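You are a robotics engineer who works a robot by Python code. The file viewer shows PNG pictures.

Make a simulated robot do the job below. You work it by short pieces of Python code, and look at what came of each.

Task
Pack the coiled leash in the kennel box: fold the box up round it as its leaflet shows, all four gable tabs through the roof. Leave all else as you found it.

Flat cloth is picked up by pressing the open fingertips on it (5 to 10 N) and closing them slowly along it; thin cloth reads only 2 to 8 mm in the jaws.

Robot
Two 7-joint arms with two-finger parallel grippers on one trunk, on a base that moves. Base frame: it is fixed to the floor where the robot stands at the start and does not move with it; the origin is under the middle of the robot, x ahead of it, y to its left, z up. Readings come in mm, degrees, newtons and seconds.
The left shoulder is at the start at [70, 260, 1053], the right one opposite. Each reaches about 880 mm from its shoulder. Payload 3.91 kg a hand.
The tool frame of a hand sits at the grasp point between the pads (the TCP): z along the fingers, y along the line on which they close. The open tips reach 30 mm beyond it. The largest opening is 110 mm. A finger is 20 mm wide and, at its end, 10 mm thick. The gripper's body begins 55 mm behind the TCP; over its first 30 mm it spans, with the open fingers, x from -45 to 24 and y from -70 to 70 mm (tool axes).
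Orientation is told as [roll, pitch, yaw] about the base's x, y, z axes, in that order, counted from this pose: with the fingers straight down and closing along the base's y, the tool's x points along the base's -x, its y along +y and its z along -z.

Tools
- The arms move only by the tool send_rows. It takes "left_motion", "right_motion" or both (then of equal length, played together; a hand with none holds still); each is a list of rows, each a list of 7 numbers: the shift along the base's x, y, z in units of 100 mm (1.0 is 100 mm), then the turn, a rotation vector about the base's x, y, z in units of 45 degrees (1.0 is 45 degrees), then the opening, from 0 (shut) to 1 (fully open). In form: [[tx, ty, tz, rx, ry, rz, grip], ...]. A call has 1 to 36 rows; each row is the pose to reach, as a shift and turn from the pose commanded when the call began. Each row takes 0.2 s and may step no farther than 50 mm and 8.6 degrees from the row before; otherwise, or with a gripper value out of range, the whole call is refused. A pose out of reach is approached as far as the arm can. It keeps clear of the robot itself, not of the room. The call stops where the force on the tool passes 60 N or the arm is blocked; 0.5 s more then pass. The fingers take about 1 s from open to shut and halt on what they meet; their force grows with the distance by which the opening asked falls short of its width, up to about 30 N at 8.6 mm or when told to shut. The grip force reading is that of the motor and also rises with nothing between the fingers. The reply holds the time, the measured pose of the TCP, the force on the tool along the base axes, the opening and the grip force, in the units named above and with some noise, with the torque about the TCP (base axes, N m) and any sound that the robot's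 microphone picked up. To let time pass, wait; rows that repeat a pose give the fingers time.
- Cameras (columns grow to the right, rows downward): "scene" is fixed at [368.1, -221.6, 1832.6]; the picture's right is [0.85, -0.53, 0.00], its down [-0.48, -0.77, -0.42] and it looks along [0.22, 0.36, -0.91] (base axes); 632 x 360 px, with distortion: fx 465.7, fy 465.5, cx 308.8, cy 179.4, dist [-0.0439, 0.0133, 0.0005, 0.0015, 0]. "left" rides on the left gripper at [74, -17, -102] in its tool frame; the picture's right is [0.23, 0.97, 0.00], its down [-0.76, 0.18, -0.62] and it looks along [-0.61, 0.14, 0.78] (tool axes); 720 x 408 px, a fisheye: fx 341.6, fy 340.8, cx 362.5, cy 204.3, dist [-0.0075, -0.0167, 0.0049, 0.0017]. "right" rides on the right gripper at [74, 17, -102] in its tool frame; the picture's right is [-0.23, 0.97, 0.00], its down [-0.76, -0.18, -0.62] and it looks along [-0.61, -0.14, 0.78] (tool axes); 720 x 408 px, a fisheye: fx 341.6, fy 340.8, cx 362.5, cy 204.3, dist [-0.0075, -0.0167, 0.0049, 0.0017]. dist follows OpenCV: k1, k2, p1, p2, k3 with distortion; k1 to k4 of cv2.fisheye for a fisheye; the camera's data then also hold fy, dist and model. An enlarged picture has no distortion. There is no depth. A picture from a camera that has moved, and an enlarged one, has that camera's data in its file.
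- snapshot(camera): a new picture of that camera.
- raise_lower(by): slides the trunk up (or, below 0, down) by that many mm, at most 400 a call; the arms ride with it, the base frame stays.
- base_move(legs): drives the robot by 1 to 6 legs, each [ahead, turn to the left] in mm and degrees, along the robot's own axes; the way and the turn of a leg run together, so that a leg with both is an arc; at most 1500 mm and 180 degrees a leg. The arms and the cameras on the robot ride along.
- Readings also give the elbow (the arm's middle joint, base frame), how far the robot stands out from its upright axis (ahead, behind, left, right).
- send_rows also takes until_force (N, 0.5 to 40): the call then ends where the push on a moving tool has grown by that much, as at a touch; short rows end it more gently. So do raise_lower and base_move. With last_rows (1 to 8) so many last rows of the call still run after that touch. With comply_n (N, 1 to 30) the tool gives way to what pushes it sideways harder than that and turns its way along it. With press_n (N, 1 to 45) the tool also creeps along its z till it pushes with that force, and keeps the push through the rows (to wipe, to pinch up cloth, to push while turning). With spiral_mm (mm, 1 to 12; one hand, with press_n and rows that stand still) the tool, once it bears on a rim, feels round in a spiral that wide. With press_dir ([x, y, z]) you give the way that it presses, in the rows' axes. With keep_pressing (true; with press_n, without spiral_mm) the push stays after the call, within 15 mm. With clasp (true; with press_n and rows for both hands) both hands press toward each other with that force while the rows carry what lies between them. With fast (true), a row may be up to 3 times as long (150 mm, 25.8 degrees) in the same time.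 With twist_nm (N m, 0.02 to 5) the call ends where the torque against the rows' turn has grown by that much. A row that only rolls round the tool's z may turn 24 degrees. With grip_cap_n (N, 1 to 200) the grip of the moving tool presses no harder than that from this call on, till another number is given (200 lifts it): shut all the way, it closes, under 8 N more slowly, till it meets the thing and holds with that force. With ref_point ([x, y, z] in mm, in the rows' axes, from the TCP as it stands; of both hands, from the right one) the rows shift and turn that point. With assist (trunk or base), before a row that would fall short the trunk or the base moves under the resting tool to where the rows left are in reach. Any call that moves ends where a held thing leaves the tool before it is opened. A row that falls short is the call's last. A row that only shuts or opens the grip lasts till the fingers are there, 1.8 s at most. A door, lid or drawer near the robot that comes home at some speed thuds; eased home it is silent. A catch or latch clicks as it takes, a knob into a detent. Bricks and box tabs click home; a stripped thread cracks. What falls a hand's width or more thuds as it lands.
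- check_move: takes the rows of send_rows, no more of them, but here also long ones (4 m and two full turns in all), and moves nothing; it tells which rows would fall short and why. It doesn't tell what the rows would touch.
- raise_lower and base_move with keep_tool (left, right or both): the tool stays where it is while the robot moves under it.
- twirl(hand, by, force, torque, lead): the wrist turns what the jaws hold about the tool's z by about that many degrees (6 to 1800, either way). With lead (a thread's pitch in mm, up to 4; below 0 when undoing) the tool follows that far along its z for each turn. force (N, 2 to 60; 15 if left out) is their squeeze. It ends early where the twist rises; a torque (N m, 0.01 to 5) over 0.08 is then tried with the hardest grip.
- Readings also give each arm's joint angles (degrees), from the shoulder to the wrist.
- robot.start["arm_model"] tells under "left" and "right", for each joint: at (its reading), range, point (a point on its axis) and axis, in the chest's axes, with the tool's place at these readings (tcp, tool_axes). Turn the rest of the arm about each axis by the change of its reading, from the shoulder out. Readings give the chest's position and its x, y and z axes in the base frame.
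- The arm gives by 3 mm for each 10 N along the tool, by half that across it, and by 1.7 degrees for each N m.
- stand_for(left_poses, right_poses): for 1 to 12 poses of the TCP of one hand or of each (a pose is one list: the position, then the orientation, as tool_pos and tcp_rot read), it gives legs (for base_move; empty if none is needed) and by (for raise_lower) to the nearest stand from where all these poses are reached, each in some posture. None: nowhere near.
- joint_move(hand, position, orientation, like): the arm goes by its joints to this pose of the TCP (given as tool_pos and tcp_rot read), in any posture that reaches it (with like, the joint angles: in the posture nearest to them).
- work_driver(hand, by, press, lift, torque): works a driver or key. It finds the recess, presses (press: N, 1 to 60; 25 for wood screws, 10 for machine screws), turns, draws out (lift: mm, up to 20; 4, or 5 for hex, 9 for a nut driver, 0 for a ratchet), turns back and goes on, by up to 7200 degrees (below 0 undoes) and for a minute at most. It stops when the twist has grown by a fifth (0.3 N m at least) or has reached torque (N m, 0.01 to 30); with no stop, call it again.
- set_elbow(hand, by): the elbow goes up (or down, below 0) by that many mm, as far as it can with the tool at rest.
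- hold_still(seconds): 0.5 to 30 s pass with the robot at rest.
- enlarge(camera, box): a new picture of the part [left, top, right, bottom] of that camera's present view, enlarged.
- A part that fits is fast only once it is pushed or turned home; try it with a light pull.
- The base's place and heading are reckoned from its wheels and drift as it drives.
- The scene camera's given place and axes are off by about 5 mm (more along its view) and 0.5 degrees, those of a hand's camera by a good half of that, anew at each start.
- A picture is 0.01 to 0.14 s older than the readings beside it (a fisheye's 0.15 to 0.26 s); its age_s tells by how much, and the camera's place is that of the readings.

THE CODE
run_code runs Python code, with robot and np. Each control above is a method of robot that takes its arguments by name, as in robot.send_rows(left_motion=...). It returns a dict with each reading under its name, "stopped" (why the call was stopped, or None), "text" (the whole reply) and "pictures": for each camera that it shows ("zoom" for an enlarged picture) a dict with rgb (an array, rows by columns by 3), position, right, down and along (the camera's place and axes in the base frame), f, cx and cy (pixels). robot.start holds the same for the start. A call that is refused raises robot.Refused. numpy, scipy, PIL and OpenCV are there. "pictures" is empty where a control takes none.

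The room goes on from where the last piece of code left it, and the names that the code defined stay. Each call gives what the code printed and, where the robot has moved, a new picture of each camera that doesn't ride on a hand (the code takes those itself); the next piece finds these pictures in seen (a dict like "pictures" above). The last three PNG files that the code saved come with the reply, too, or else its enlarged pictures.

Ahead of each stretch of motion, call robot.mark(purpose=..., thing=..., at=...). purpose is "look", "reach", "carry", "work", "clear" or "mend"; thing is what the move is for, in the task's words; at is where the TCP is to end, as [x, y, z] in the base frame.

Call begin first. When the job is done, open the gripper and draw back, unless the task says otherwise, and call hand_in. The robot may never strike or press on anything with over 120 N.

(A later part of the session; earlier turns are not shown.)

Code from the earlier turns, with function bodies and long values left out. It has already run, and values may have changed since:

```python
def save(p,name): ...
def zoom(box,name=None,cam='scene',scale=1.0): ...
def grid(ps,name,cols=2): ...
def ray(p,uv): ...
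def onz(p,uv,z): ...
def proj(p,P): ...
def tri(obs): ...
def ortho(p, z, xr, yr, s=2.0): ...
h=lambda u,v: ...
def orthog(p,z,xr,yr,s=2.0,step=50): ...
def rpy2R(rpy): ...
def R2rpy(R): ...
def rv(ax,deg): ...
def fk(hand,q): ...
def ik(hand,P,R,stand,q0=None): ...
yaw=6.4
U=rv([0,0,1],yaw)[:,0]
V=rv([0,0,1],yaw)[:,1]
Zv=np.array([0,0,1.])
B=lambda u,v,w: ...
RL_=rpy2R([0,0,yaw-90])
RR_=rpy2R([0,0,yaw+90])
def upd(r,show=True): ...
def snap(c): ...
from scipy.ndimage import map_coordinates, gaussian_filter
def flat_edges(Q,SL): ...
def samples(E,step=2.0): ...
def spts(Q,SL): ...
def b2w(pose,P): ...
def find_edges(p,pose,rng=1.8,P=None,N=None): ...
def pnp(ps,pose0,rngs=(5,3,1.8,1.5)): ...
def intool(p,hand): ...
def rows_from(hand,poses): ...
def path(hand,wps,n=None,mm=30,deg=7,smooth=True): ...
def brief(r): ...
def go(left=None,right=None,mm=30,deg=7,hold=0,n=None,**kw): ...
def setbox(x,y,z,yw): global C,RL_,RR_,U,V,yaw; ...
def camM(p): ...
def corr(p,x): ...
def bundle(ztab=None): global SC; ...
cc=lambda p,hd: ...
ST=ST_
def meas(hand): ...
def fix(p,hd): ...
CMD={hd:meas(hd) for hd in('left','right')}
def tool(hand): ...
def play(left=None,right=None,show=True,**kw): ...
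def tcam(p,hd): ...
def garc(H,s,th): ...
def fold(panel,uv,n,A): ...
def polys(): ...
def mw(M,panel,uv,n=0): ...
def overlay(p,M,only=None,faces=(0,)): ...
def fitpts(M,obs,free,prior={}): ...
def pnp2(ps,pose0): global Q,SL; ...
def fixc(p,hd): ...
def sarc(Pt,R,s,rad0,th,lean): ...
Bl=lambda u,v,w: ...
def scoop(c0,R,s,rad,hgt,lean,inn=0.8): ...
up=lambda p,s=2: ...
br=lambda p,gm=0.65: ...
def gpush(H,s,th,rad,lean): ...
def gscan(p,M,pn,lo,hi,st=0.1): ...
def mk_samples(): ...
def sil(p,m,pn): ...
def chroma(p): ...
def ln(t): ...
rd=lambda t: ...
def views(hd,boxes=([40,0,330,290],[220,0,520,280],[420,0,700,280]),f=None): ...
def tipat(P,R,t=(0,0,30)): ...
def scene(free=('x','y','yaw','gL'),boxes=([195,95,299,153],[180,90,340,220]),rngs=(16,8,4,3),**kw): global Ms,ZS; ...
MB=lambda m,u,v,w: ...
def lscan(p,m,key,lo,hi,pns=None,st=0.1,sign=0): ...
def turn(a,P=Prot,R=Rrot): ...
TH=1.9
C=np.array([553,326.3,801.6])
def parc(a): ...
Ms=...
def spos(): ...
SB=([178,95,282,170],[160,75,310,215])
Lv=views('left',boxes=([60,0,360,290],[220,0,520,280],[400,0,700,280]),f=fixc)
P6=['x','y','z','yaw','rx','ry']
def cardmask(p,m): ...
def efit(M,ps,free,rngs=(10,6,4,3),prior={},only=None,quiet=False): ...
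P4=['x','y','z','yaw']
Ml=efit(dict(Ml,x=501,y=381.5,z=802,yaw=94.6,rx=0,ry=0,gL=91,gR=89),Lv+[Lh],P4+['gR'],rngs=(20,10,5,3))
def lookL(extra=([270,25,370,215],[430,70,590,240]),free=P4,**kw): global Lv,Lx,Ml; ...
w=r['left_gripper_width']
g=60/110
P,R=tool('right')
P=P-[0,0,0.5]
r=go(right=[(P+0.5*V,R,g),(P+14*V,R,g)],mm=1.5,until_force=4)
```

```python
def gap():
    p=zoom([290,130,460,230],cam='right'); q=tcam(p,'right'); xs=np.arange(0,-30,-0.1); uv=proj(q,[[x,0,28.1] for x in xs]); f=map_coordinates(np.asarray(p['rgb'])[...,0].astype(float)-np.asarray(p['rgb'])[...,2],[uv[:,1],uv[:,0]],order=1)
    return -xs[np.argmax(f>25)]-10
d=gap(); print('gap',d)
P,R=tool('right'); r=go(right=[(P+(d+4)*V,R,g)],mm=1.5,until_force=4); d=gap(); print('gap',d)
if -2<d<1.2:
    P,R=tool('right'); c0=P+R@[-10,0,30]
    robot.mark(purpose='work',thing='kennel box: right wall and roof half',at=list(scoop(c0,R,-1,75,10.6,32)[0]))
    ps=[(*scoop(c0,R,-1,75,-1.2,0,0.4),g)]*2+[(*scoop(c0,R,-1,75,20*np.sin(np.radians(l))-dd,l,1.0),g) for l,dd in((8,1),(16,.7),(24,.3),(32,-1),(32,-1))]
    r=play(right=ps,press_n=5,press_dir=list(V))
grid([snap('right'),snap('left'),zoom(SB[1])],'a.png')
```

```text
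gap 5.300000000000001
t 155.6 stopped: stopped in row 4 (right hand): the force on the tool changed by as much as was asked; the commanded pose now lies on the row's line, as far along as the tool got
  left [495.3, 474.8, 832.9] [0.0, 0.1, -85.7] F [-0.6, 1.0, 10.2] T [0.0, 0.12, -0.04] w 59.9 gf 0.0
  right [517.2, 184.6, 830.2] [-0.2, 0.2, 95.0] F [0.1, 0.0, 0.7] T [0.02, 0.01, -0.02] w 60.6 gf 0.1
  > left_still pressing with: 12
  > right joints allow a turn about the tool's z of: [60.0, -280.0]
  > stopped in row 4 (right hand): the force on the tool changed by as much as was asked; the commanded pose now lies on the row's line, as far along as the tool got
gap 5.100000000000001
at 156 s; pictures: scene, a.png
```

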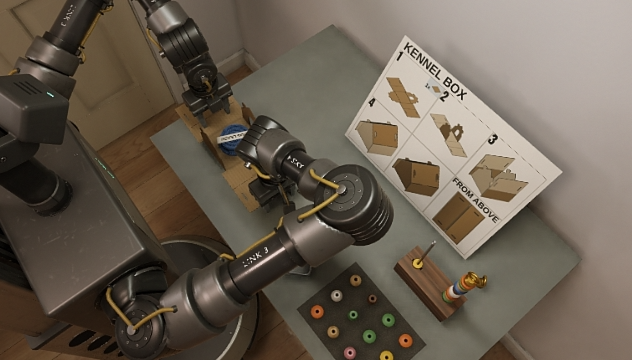

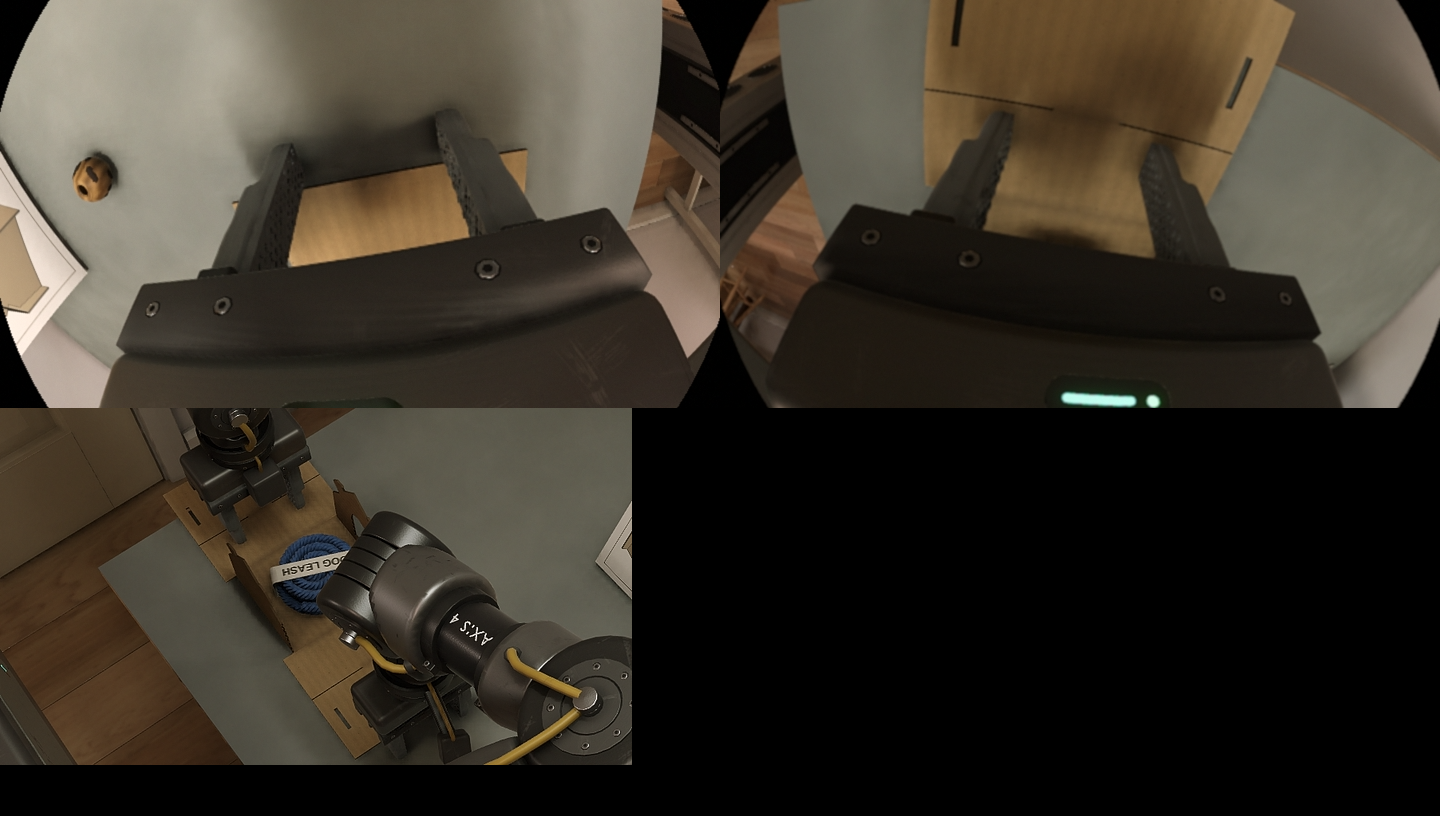

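```python
robot.mark(purpose='reach',thing='kennel box: right wall and roof half',at=list(B(0,-193,29)))
P,R=tool('right'); r=play(right=[(P+1*V+1.2*Zv,R,g),(P+4*V+1.0*Zv,R,g),(P+4.6*V-0.2*Zv,R,g)]); d=gap(); print('gap',d)
if -1<d<2.0:
    P,R=tool('right'); c0=P+R@[-10,0,30]+V*max(d,0)
    robot.mark(purpose='work',thing='kennel box: right wall and roof half',at=list(scoop(c0,R,-1,75,10.6,32)[0]))
    r=play(right=[(*scoop(c0,R,-1,75,-0.3,0,0.3),g),(*scoop(c0,R,-1,75,-0.9,0,1.5),g),(*scoop(c0,R,-1,75,-1.0,0,2.0),g)]); d=gap(); print('gap',d)
    if -1.5<d<0.8 and r['right_ft_force'][2]>0.3:
        ps=[(*scoop(c0,R,-1,75,-1.0,0,2.1),g)]+[(*scoop(c0,R,-1,75,20*np.sin(np.radians(l))-dd,l,2.8),g) for l,dd in((8,.9),(16,.6),(24,.2),(32,-1),(32,-1))]
        r=play(right=ps,press_n=5,press_dir=list(V))
grid([snap('right'),snap('left'),zoom(SB[1])],'a.png')
```

```text
t 156.9 stopped: None
  left [495.3, 474.8, 832.9] [0.0, 0.0, -85.7] F [2.0, 0.5, 13.1] T [0.0, 0.13, -0.02] w 59.9 gf 0.0
  right [515.0, 188.5, 830.8] [-0.1, 0.2, 95.0] F [-0.3, -0.8, 0.2] T [0.0, 0.06, 0.01] w 60.6 gf 0.0
  > left_still pressing with: 12
  > right joints allow a turn about the tool's z of: [60.0, -280.0]
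gap 0.3000000000000007
t 157.6 stopped: None
  left [495.3, 474.8, 832.9] [0.0, 0.1, -85.7] F [1.9, 1.6, 11.9] T [-0.02, 0.13, 0.0] w 59.9 gf 0.0
  right [515.3, 189.0, 830.8] [0.0, 0.4, 95.0] F [1.0, -4.8, 5.4] T [-0.12, 0.11, 0.03] w 60.6 gf 0.4
  > left_still pressing with: 12
  > right joints allow a turn about the tool's z of: [60.0, -280.0]
gap 0.0
t 159.2 stopped: None
  left [495.1, 474.9, 832.9] [0.0, 0.0, -85.7] F [1.4, 0.7, 12.5] T [-0.02, 0.11, 0.05] w 59.9 gf 0.0
  right [517.4, 184.3, 830.9] [-0.6, -31.6, 95.1] F [-0.6, 0.0, 0.4] T [0.0, -0.03, 0.0] w 60.6 gf 0.0
  > left_still pressing with: 12
  > right joints allow a turn about the tool's z of: [80.0, -260.0]
at 159 s; pictures: scene, a.png
```

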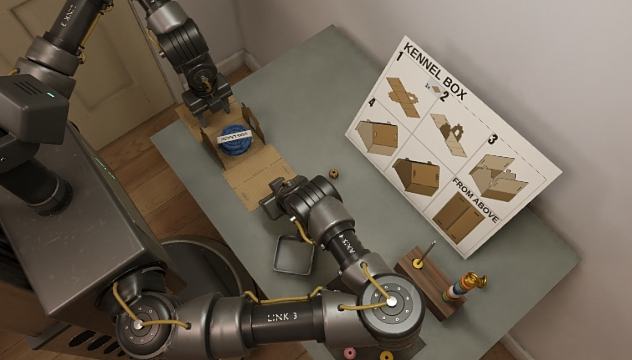

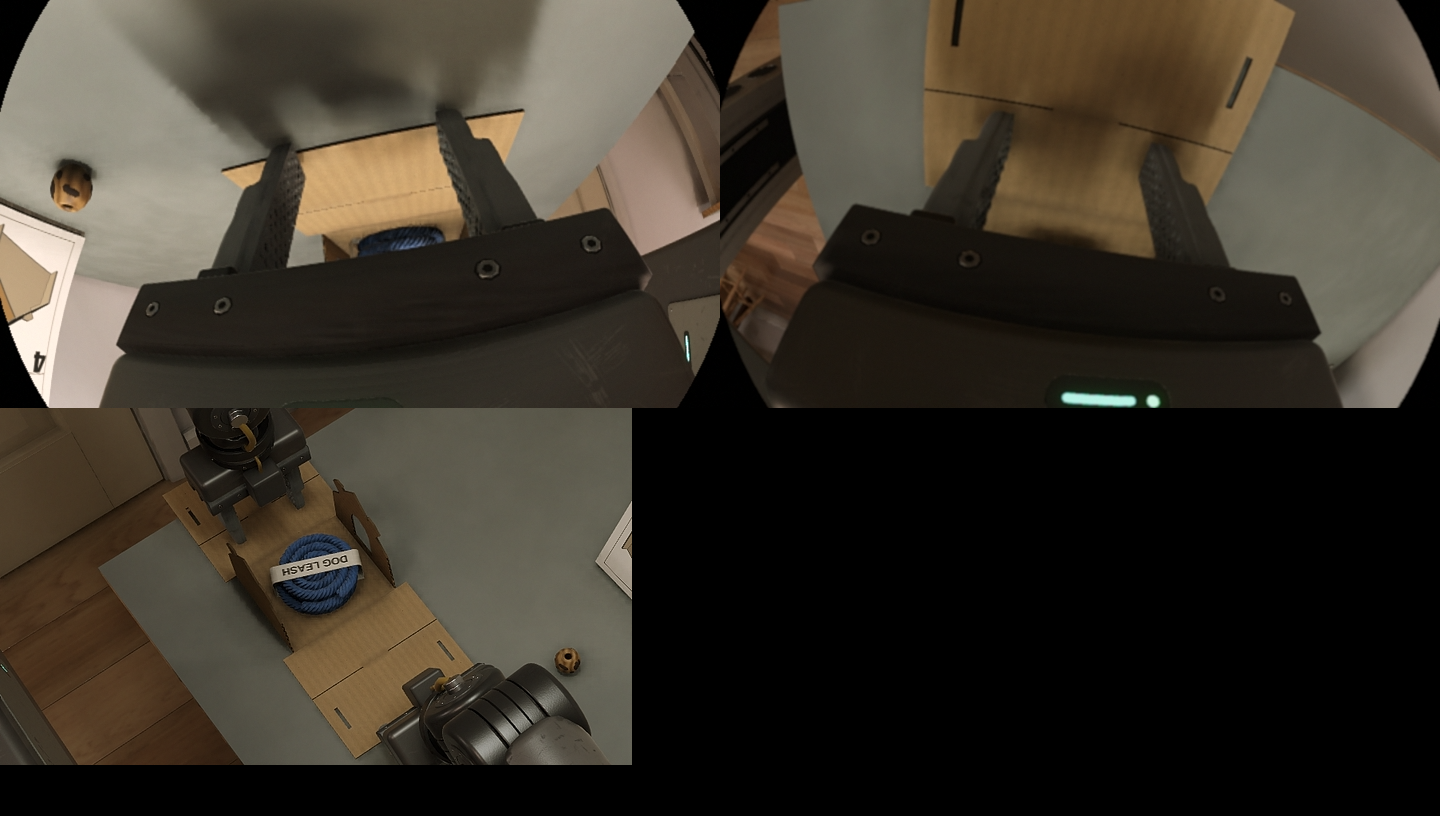

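```python
robot.mark(purpose='mend',thing='kennel box: right wall and roof half',at=list(B(0,-193,29)))
Pe=np.array([515.5,188.9,830.6])
r=go(right=[(Pe-9*V+4*Zv,rv(U,20)@RR_,g),(Pe-2.5*V+3*Zv,RR_,g)],mm=10,hold=1,show=False); d=gap(); print(d)
r=go(right=[(Pe-2.5*V-5*Zv,RR_,None)],mm=1.5,until_force=2); d=gap(); print('gap',d)
P,R=tool('right'); r=play(right=[(P+0.5*Zv+0.5*d*V,R,g),(P+0.5*Zv+(d+1.0)*V,R,g)]+[(P+0.5*Zv+(d+2.0)*V,R,g)]*3); print('gap',gap())
a=zoom([200,80,560,260],'a.png',cam='right')
```

```text
-0.9000000000000004
t 162.6 stopped: stopped in row 6 (right hand): the force on the tool changed by as much as was asked; the commanded pose now lies on the row's line, as far along as the tool got
  left [495.1, 474.9, 832.9] [0.0, 0.0, -85.7] F [1.8, 0.4, 13.4] T [-0.01, 0.11, -0.02] w 59.9 gf 0.1
  right [514.9, 186.5, 829.3] [-0.1, 0.0, 94.3] F [0.1, 0.2, 0.0] T [-0.04, 0.0, 0.01] w 60.7 gf 0.0
  > left_still pressing with: 12
  > right joints allow a turn about the tool's z of: [60.0, -280.0]
  > stopped in row 6 (right hand): the force on the tool changed by as much as was asked; the commanded pose now lies on the row's line, as far along as the tool got
gap 2.200000000000001
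t 163.6 stopped: None
  left [495.1, 474.8, 832.9] [0.0, 0.1, -85.7] F [1.7, 2.2, 13.0] T [0.01, 0.11, 0.01] w 59.9 gf 0.0
  right [515.5, 190.3, 829.6] [0.0, 0.2, 94.3] F [1.2, -3.9, -0.7] T [-0.12, -0.02, 0.07] w 60.7 gf 0.0
  > left_mean force: [0.92, 2.39, 13.07]
  > left_still pressing with: 12
  > right_mean force: [0.25, -3.46, 0.15]
  > right joints allow a turn about the tool's z of: [60.0, -280.0]
gap -0.6999999999999993
at 164 s; pictures: scene, a.png
```

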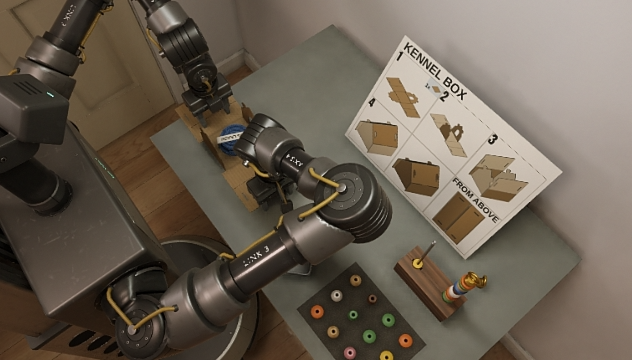

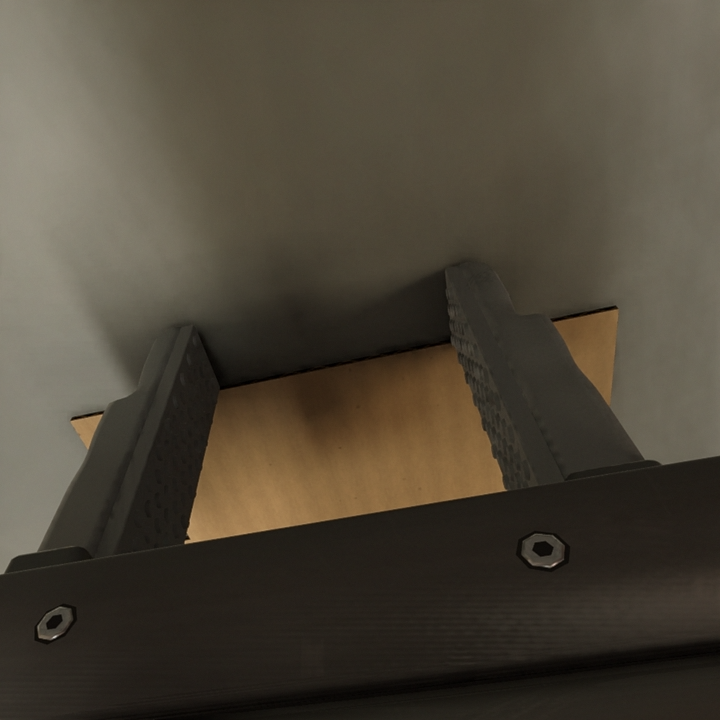

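```python
P,R=tool('right'); c0=P+R@[-10,0,30]
robot.mark(purpose='work',thing='kennel box: right wall and roof half',at=list(scoop(c0,R,-1,75,10.6,32)[0]))
ps=[(*scoop(c0,R,-1,75,-1.4,0,0.5),g)]*2+[(*scoop(c0,R,-1,75,20*np.sin(np.radians(l))-dd,l,1.2),g) for l,dd in((8,1),(16,.7),(24,.3),(32,-1),(32,-1),(32,-1))]
r=play(right=ps,press_n=6,press_dir=list(V))
grid([snap('right'),snap('left'),zoom(SB[1])],'a.png')
```

```text
t 165.7 stopped: None
  left [495.0, 474.7, 831.0] [0.1, 0.3, -85.6] F [0.3, 4.0, 9.8] T [0.05, 0.09, -0.03] w 60.4 gf 0.0
  right [514.0, 187.2, 832.5] [0.3, -32.1, 94.3] F [-0.3, -0.2, -0.3] T [0.0, 0.03, 0.06] w 60.7 gf 0.0
  > left_mean force: [-0.04, 3.83, 12.13]
  > left_still pressing with: 12
  > right_mean force: [0.24, -1.27, 0.21]
  > right joints allow a turn about the tool's z of: [80.0, -260.0]
at 166 s; pictures: scene, a.png
```

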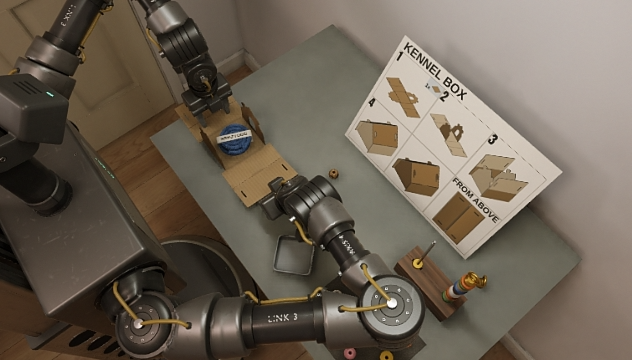

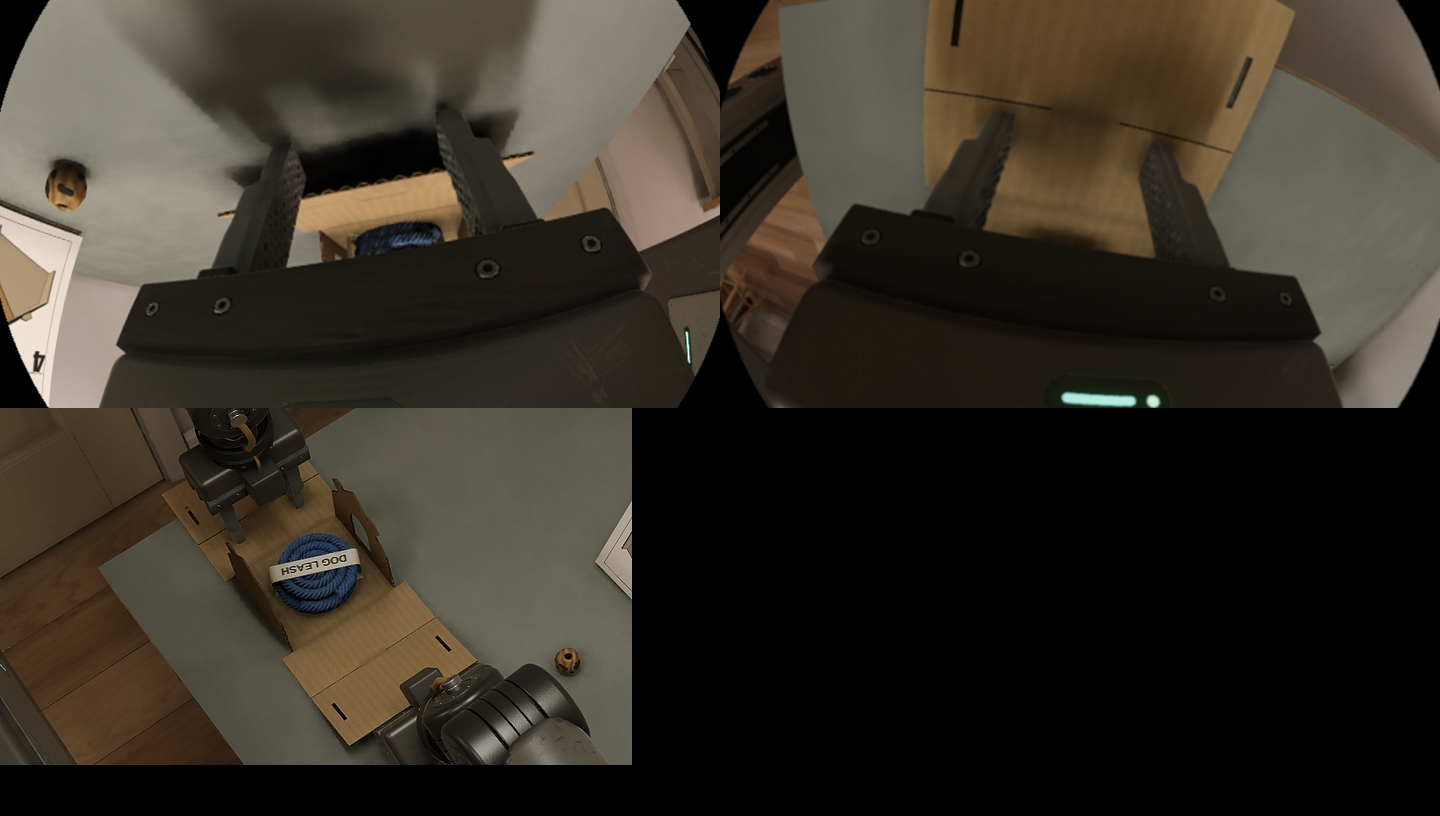

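```python
pe=fix(snap('left'),'left'); e=onz(pe,[(558,68),(700,152),(70,4)],800)-C; print('table edge',(e@U).round(),(e@V).round())
scene(free=('x','y','yaw','gR','rN','wN'),boxes=SB,rngs=(16,8,4,3),rN=16); print(lscan(ZS[0],Ms,'gL',87,96))
OFF=np.array([501-514.0,382-373.6,0]); setbox(*(spos()+[0,0,.2]),Ms['yaw']-90); print(C,yaw)
def fing(s,v,hh,lean,u=0,gr=None):
    Rr=rv(U,-s*lean)@(RL_ if s>0 else RR_); return B(u,s*v,hh-0.95)-Rr@[-10,0,30],Rr,(g if gr is None else gr)
def pol(s,rho,phi,lean): return fing(s,54+rho*np.cos(np.radians(phi)),rho*np.sin(np.radians(phi)),lean)
def cpos(hd,f=tool):
    P,R=f(hd); d=P+R@[-10,0,30]-C; return np.array([d@U,d@V,d[2]+.95]).round(1)
print(cpos('right'))
robot.mark(purpose='reach',thing='kennel box: left wall and roof half',at=list(fing(1,170,14,32)[0]))
P,R=meas('left'); CMD['left']=(P-[0,0,3.5],R)
r=go(left=[(P+[0,0,14],R,g),fing(1,180,28,24),fing(1,198,14,30),fing(1,196,-6,32),fing(1,178,-4,32),fing(1,170,14,32)],mm=18)
scene(free=('x','y','yaw','gR','rN','rF'),boxes=SB,rngs=(16,8,4,3),rF=18)
grid([snap('right'),snap('left'),overlay(ZS[1],Ms)],'a.png')
```

```text
table edge [  78.  228. -156.] [156. 158. 149.]
{'x': (513.53, 0.08), 'y': (374.51, 0.16), 'yaw': (94.7, 0.05), 'gR': (89.65, 0.09), 'rN': (13.2, 1.51), 'wN': (3.54, 1.0)} {'gL': 11, 'gR': 178, 'wF': 84, 'rF': 27, 'wN': 86, 'rN': 76} med 0.19 bias 0.47
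90.09999999999982
[500.52537914 382.91418609 801.8       ] 4.695800028483831
[  -2.6 -171.7   11.6]
t 168.7 stopped: None
  left [482.5, 576.5, 834.2] [0.1, -32.0, -85.5] F [0.7, 0.1, 0.4] T [-0.02, -0.02, -0.04] w 60.5 gf 0.0
  right [515.5, 186.2, 830.9] [0.4, -32.1, 94.3] F [0.6, -0.7, -0.8] T [-0.01, 0.01, 0.01] w 60.7 gf 0.3
  > left joints allow a turn about the tool's z of: [230.0, -100.0]
{'x': (514.69, 0.06), 'y': (367.16, 0.16), 'yaw': (94.51, 0.04), 'gR': (89.53, 0.07), 'rN': (20.1, 0.35), 'rF': (11.32, 0.63)} {'gL': 11, 'gR': 178, 'wF': 86, 'rF': 53, 'wN': 86, 'rN': 67} med 0.26 bias 0.59
at 169 s; pictures: scene, a.png
```

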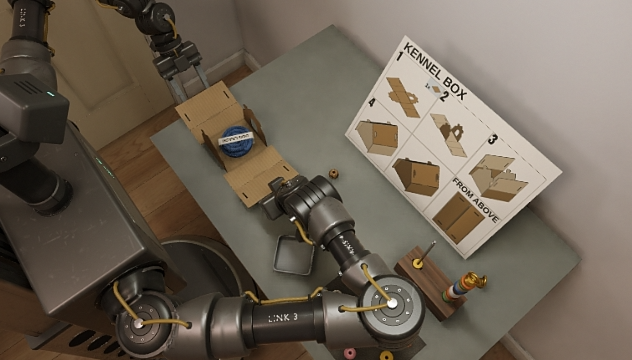

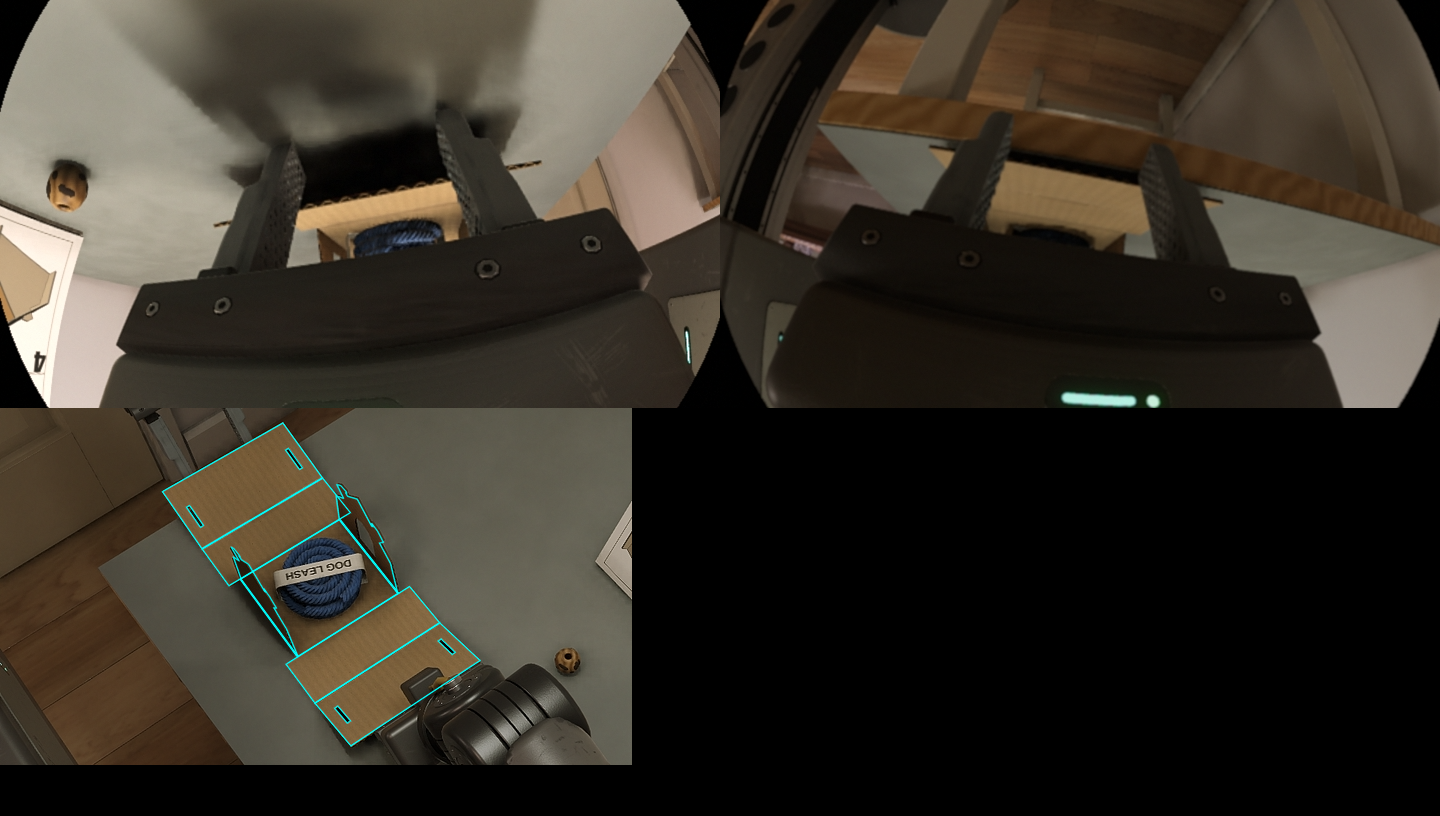

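```python
setbox(*(spos()+[0,0,.2]),Ms['yaw']-90); print(cpos('left'),cpos('right'))
robot.mark(purpose='work',thing='kennel box: both side walls',at=list(pol(1,47,93,40)[0]))
Lw=[(172,17,37),(163,18,42),(152,18,45),(141,18,45),(131,18,45),(122,19,45),(116,21,45),(113,22,45)]
Rw=[(162,13,32),(156,14,32),(148,15,34),(139,16,38),(130,18,43),(122,19,45),(116,21,45),(113,22,45)]
r=play(left=[fing(1,*x) for x in Lw],right=[fing(-1,*x) for x in Rw])
ZS=[zoom(b) for b in SB]
grid([snap('right'),snap('left'),br(ZS[1]),overlay(ZS[1],dict(Ms,wF=15,rF=35,wN=15,rN=35))],'a.png'); print(ST['right_elbow'],ST['left_elbow'])
```

```text
[ -1.1 177.4  14. ] [  -2.6 -164.3   11.6]
t 170.0 stopped: stopped in row 5 (left hand): the force on the tool passed its limit at 76 N (the readings are from after the stop); the commanded pose is now the measured one
  left [487.4, 555.8, 835.5] [0.3, -44.9, -85.8] F [-0.5, 0.1, -0.6] T [0.03, -0.03, -0.01] w 60.5 gf 0.0
  right [516.6, 201.3, 836.5] [-0.3, -35.1, 94.5] F [-0.2, -0.5, -0.8] T [0.04, -0.03, -0.01] w 60.7 gf 0.1
  > left joints allow a turn about the tool's z of: [230.0, -110.0]
  > right joints allow a turn about the tool's z of: [80.0, -260.0]
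  > stops so far: 1, the hardest at 76 N
  > stopped in row 5 (left hand): the force on the tool passed its limit at 76 N (the readings are from after the stop); the commanded pose is now the measured one
[527.0, -185.1, 1086.4] [273.2, 874.9, 1086.8]
at 170 s; hardest force stop 76 N; pictures: scene, a.png
```

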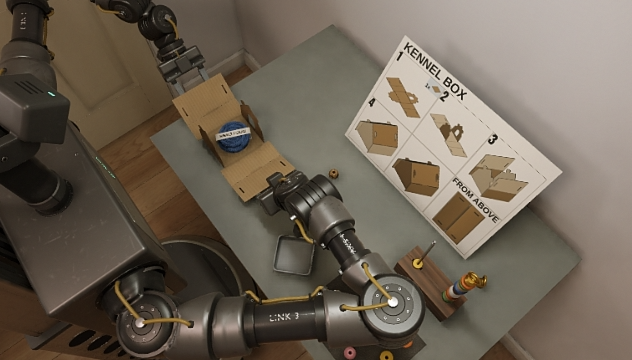

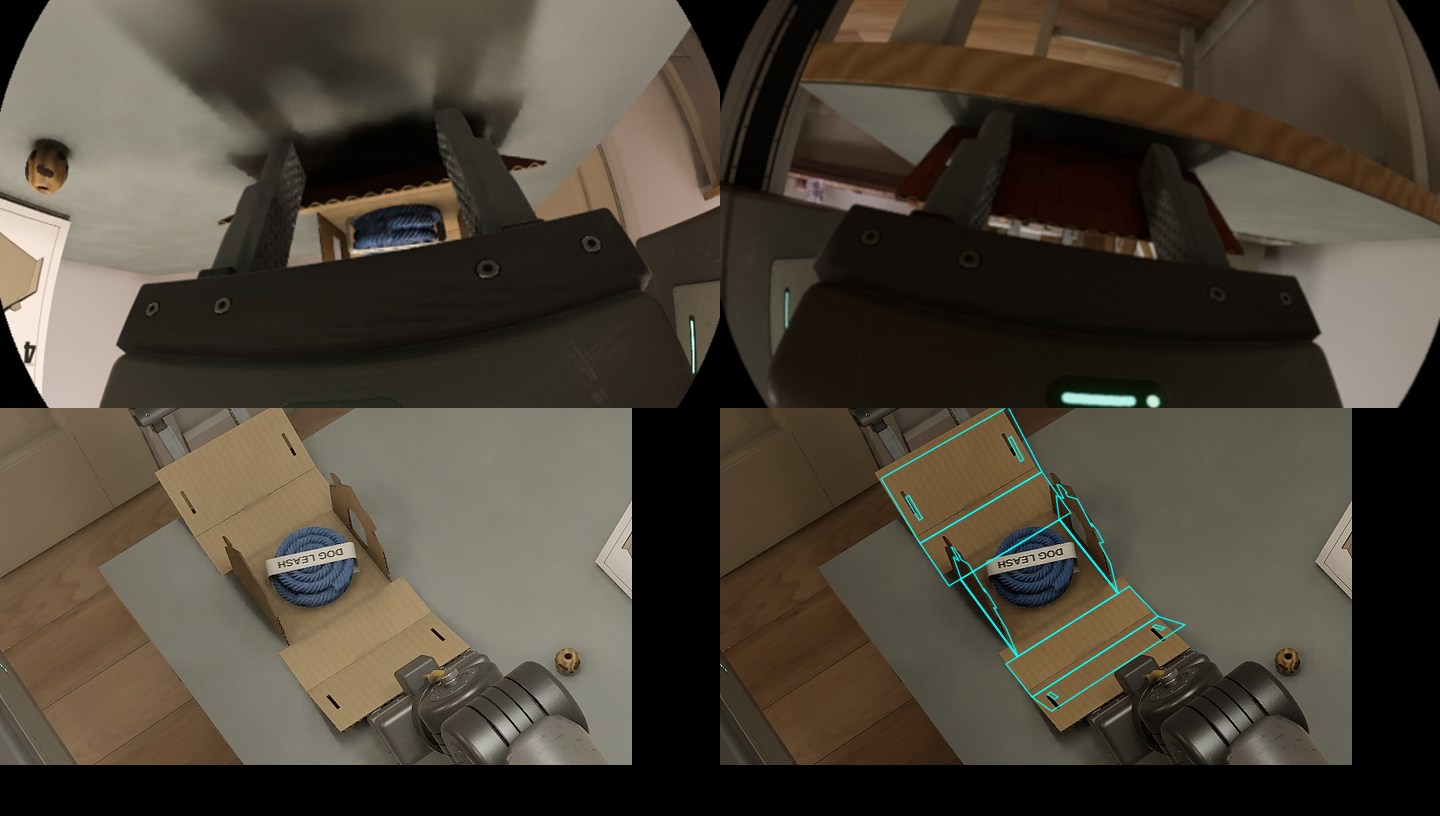

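```python
SB=([172,88,286,170],[150,60,310,215])
scene(free=('x','y','yaw','gR','rN','rF','wF','wN'),boxes=SB,rngs=(24,16,8,4,3),rF=35,wF=5,rN=20,wN=0,y=380,x=513); Ms['gL']=lscan(ZS[0],Ms,'gL',85,96); print(Ms['gL'])
setbox(*(spos()+[0,0,.2]),Ms['yaw']-90); print(C,cpos('left'),cpos('right'))
Mw=dict(Ms,x=C[0],y=C[1],z=C[2])
for hd,pn,s in(('left','rF',1),('right','rN',-1)):
    P,R=meas(hd); print(hd,'roof edge in tool',(R.T@(mw(Mw,pn,(s*181.7,0),-TH)[0]-P)).round(1))
grid([br(zoom([420,90,560,230],cam='right')),br(zoom([200,90,340,230],cam='left')),up(overlay(dict(ZS[0],rgb=br(ZS[0])),Ms))[:,300:1020],up(br(zoom([140,45,244,115])))[:,200:920]],'a.png')
```

```text
{'x': (514.5, 0.1), 'y': (381.49, 0.17), 'yaw': (94.54, 0.09), 'gR': (89.32, 0.11), 'rN': (21.68, 1.46), 'rF': (15.27, 3.98), 'wF': (6.3, 1.7), 'wN': (3.23, 1.02)} {'gL': 17, 'gR': 176, 'wF': 83, 'rF': 35, 'wN': 86, 'rN': 79} med 0.2 bias 0.52
90.09999999999971
[501.4952921  389.89360023 801.8       ] [ -0.9 138.2  20.5] [   0.3 -163.8   16.9]
left roof edge in tool [ 9.1  0.9 -6.3]
right roof edge in tool [-9.8  0.2  9.1]
at 170 s; pictures: a.png
```

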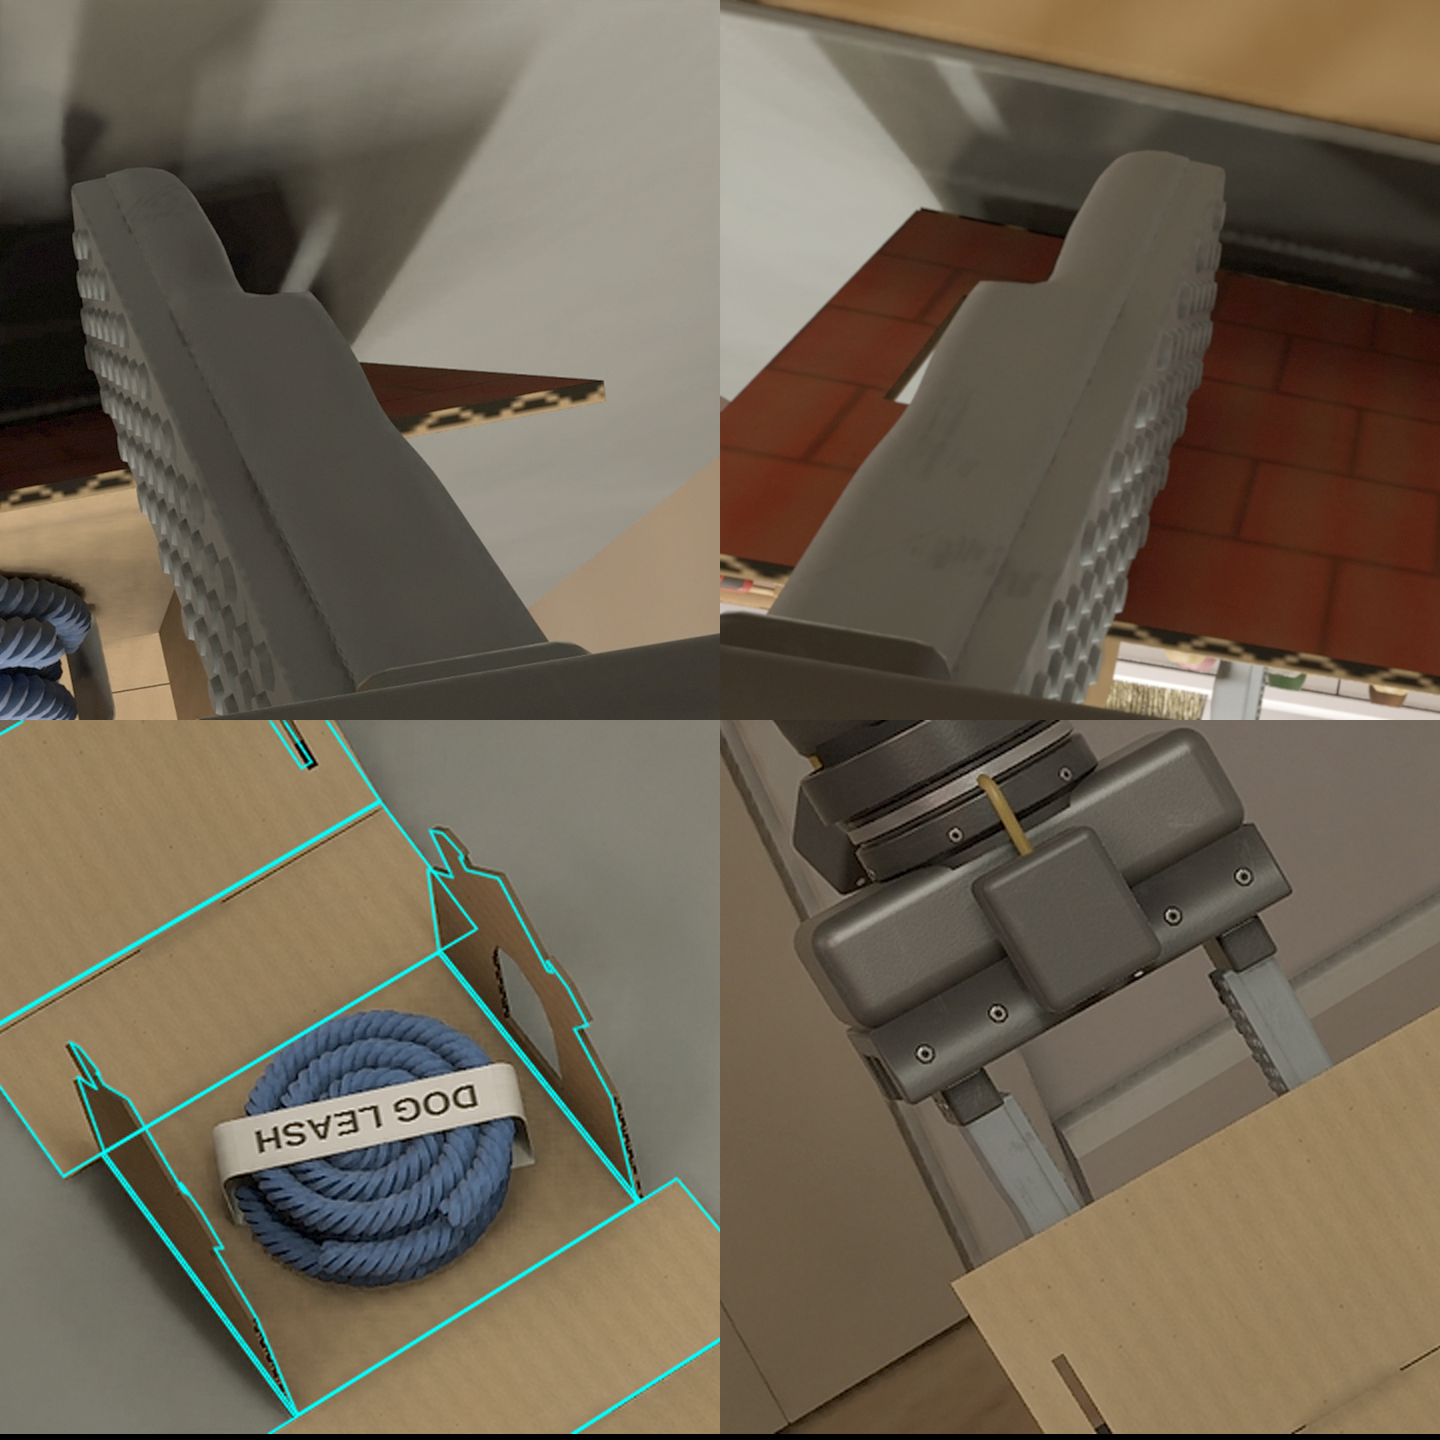

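```python
rp=lambda r_,a,l:(107.3+r_*np.cos(np.radians(a)),r_*np.sin(np.radians(a)),l)
Rw=[rp(62,22,38),rp(63,34,42),rp(63,47,45),rp(61,58,45)]
Lw=[(136,23,45),(131,23,45),(128,23,45),(126,23,45)]
robot.mark(purpose='work',thing='kennel box: both side walls',at=list(pol(1,47,93,40)[0]))
r=play(left=[fing(1,*x) for x in Lw],right=[fing(-1,*x) for x in Rw],until_force=7)
if not r['stopped']:
    Rw=[rp(48,61,45),rp(34,58,45),(120,20,45),(114,21,45)]; Lw=[(124,22,45),(122,21,45),(120,20,45),(114,21,45)]
    r=play(left=[fing(1,*x) for x in Lw],right=[fing(-1,*x) for x in Rw],until_force=7)
ZS=[zoom(b) for b in SB]
grid([snap('right'),snap('left'),br(ZS[1]),overlay(ZS[1],dict(Ms,wF=10,rF=40,wN=10,rN=40))],'a.png'); print(ST['right_elbow'],ST['left_elbow'])
```

```text
t 172.4 stopped: None
  left [489.7, 542.7, 839.8] [0.3, -44.9, -85.8] F [0.3, -0.3, -1.0] T [-0.01, -0.02, 0.03] w 60.5 gf 0.3
  right [513.9, 223.8, 865.4] [0.0, -45.1, 94.5] F [0.6, -0.3, -0.8] T [-0.01, 0.02, -0.03] w 60.7 gf 0.1
  > left joints allow a turn about the tool's z of: [230.0, -110.0]
  > right joints allow a turn about the tool's z of: [80.0, -260.0]
  > stops so far: 1, the hardest at 76 N
t 174.7 stopped: None
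  left [490.3, 530.7, 836.3] [0.3, -44.9, -85.8] F [-0.5, 0.6, -0.1] T [-0.01, 0.02, 0.03] w 60.5 gf 0.1
  right [513.2, 248.6, 835.7] [0.0, -45.1, 94.5] F [0.0, 0.9, -0.2] T [-0.01, 0.04, 0.0] w 60.7 gf 0.1
  > left joints allow a turn about the tool's z of: [230.0, -100.0]
  > right joints allow a turn about the tool's z of: [80.0, -260.0]
  > stops so far: 1, the hardest at 76 N
[533.8, -172.0, 1052.9] [291.5, 866.2, 1088.0]
at 175 s; pictures: scene, a.png
```

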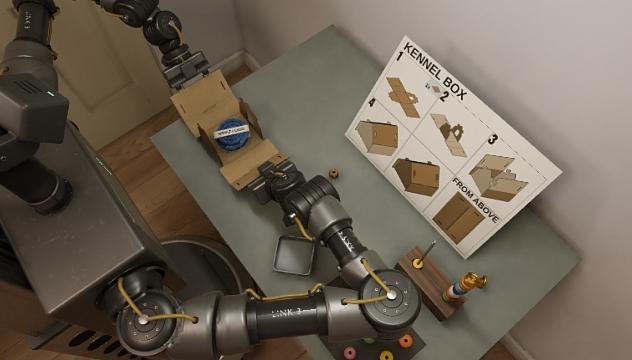

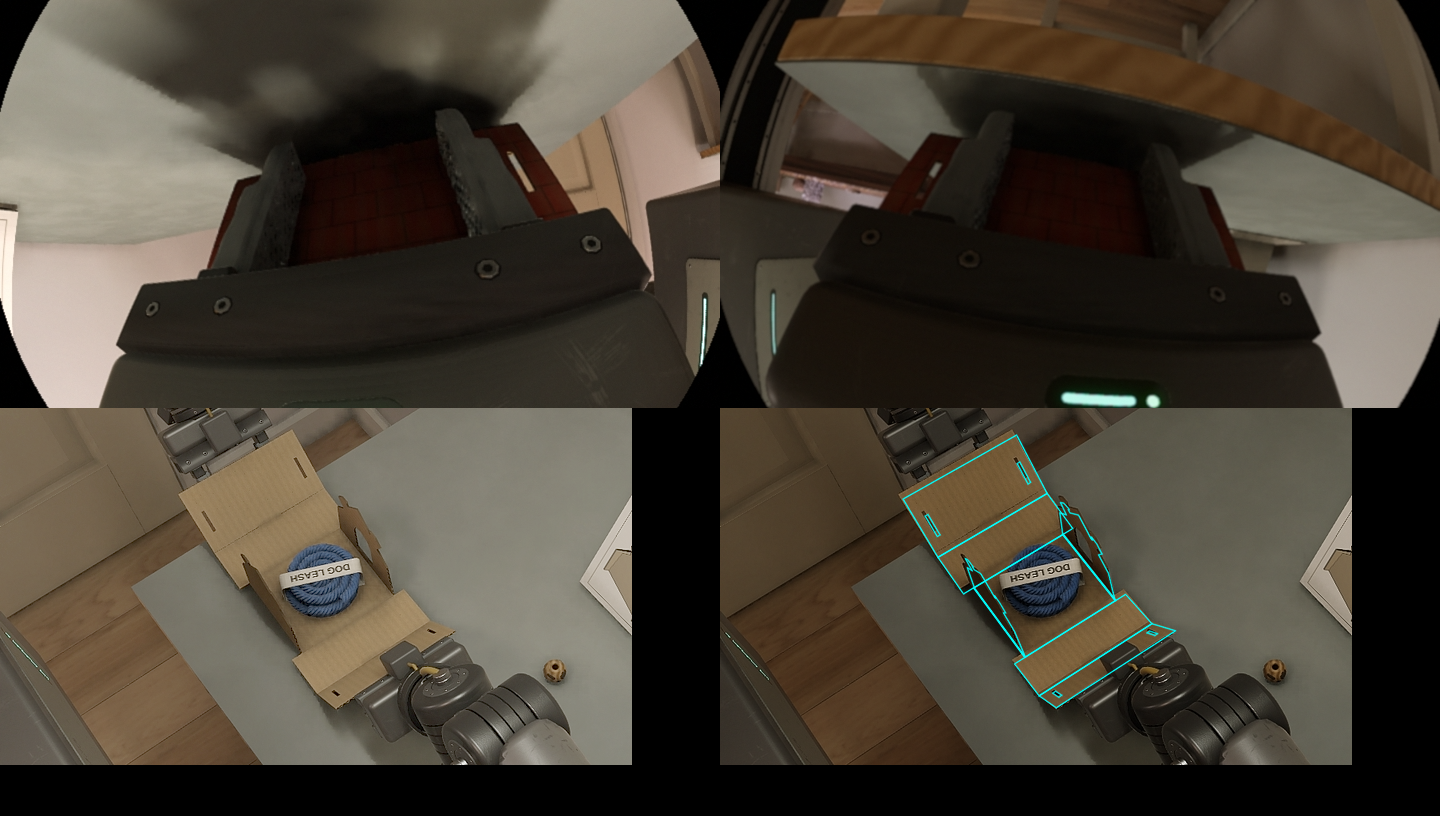

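```python
SB=([165,75,285,150],[200,130,304,200],[150,60,310,215])
scene(free=('x','y','yaw','gR','rN','rF','wF','wN'),boxes=SB,rngs=(16,8,4,3),rF=38,wF=12,rN=36,wN=12,y=385)
setbox(*(spos()+[0,0,.2]),Ms['yaw']-90); print(C,cpos('left'),cpos('right'))
grid([up(overlay(dict(p,rgb=br(p)),Ms)) for p in ZS[:2]],'a.png',1)
```

```text
{'x': (514.13, 0.09), 'y': (387.56, 0.21), 'yaw': (94.92, 0.08), 'gR': (88.75, 0.11), 'rN': (47.72, 1.47), 'rF': (36.44, 1.04), 'wF': (14.33, 1.66), 'wN': (2.39, 1.13)} {'gL': 7, 'gR': 193, 'wF': 87, 'rF': 47, 'wN': 79, 'rN': 83} med 0.37 bias 1.55
[501.13329445 395.95904931 801.8       ] [  0.6 107.9  21. ] [  -0.9 -120.1   21. ]
at 175 s; pictures: a.png
```

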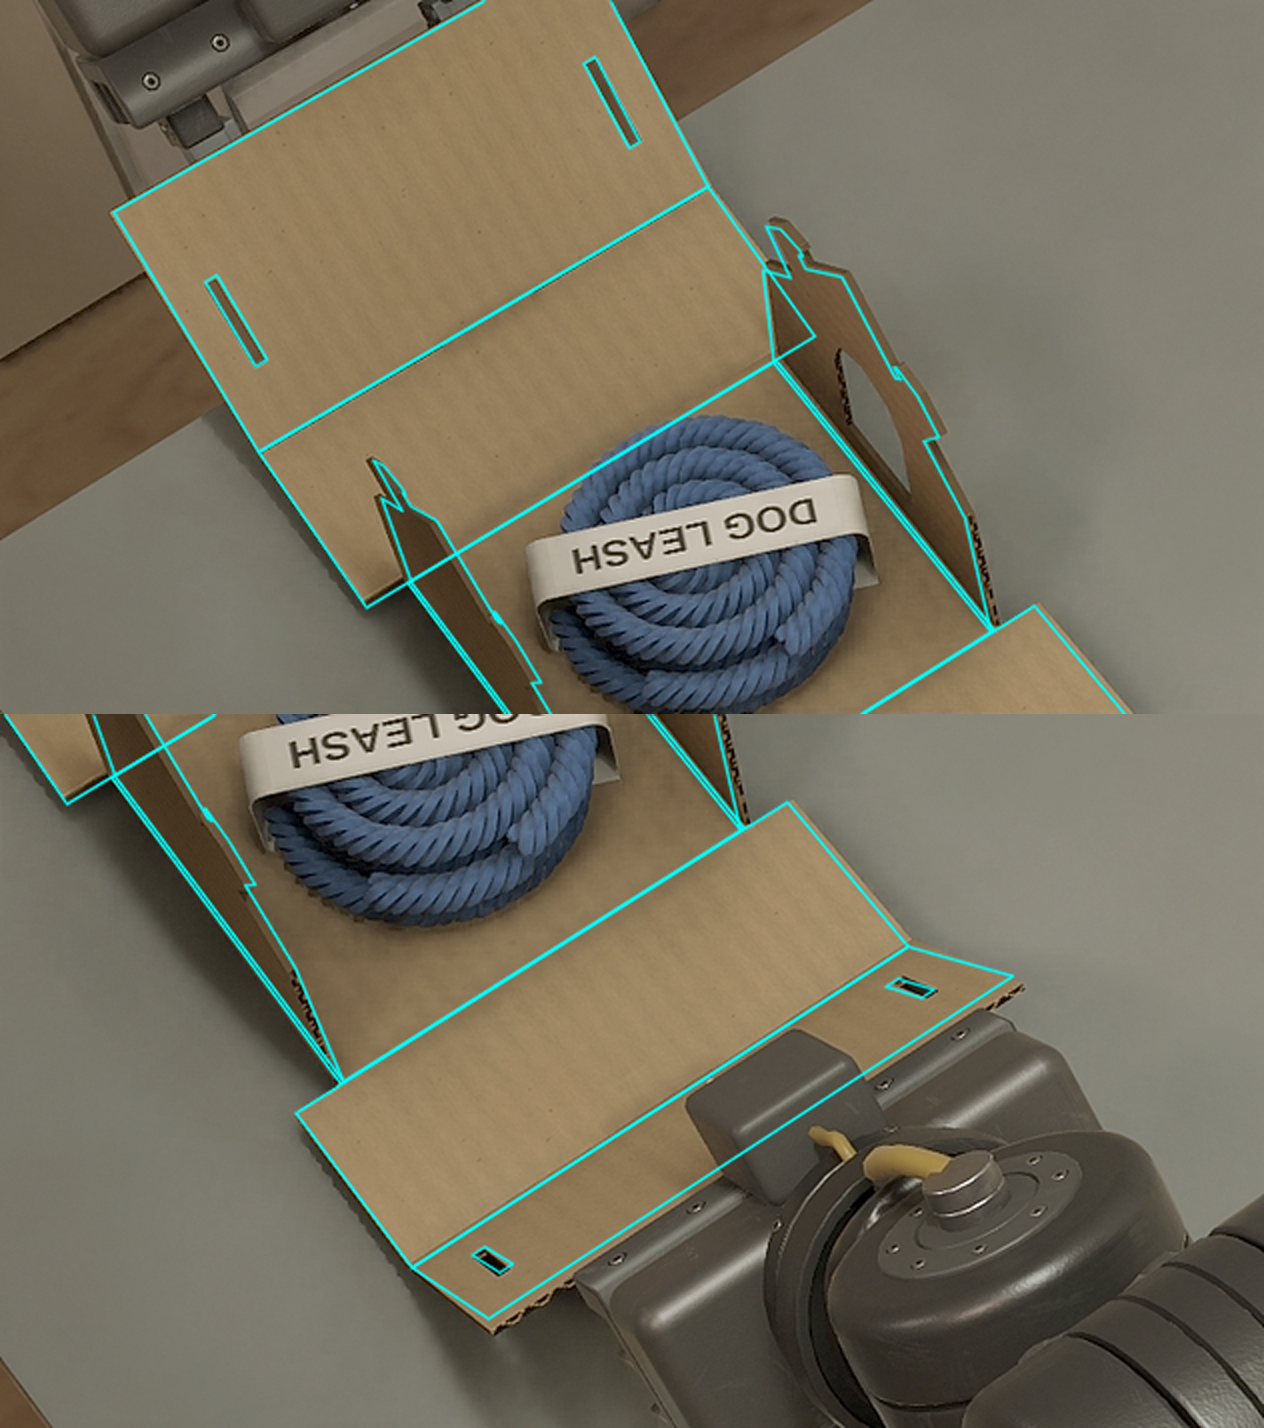

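```python
Lw=[(57.5,22,45),(56,23,45),(53,28,45),(51,37,45),(49,48,45),(47,60,45)]
Rw=[(63,20,45),(57,22,45),(53,28,45),(51,37,45),(49,48,45),(47,60,45)]
r=play(left=[pol(1,*x) for x in Lw],right=[pol(-1,*x) for x in Rw],until_force=7)
SB=([165,75,285,150],[185,110,289,180],[150,60,310,215])
ZS=[zoom(b) for b in SB]
grid([snap('right'),snap('left'),br(ZS[2]),overlay(ZS[2],dict(Ms,wF=60,rF=20,wN=60,rN=25))],'a.png'); print(ST['right_elbow'],ST['left_elbow'])
```

```text
t 177.2 stopped: None
  left [492.2, 502.2, 855.1] [-0.2, -45.1, -85.0] F [-0.3, 0.5, -0.8] T [0.01, 0.01, -0.01] w 60.5 gf 0.0
  right [510.6, 289.6, 855.0] [0.0, -45.0, 95.0] F [-0.3, -1.4, 0.8] T [0.02, -0.01, 0.0] w 60.7 gf 0.0
  > left joints allow a turn about the tool's z of: [240.0, -100.0]
  > right joints allow a turn about the tool's z of: [70.0, -260.0]
  > stops so far: 1, the hardest at 76 N
[553.8, -129.5, 1063.9] [313.0, 861.3, 1095.8]
at 177 s; pictures: scene, a.png
```

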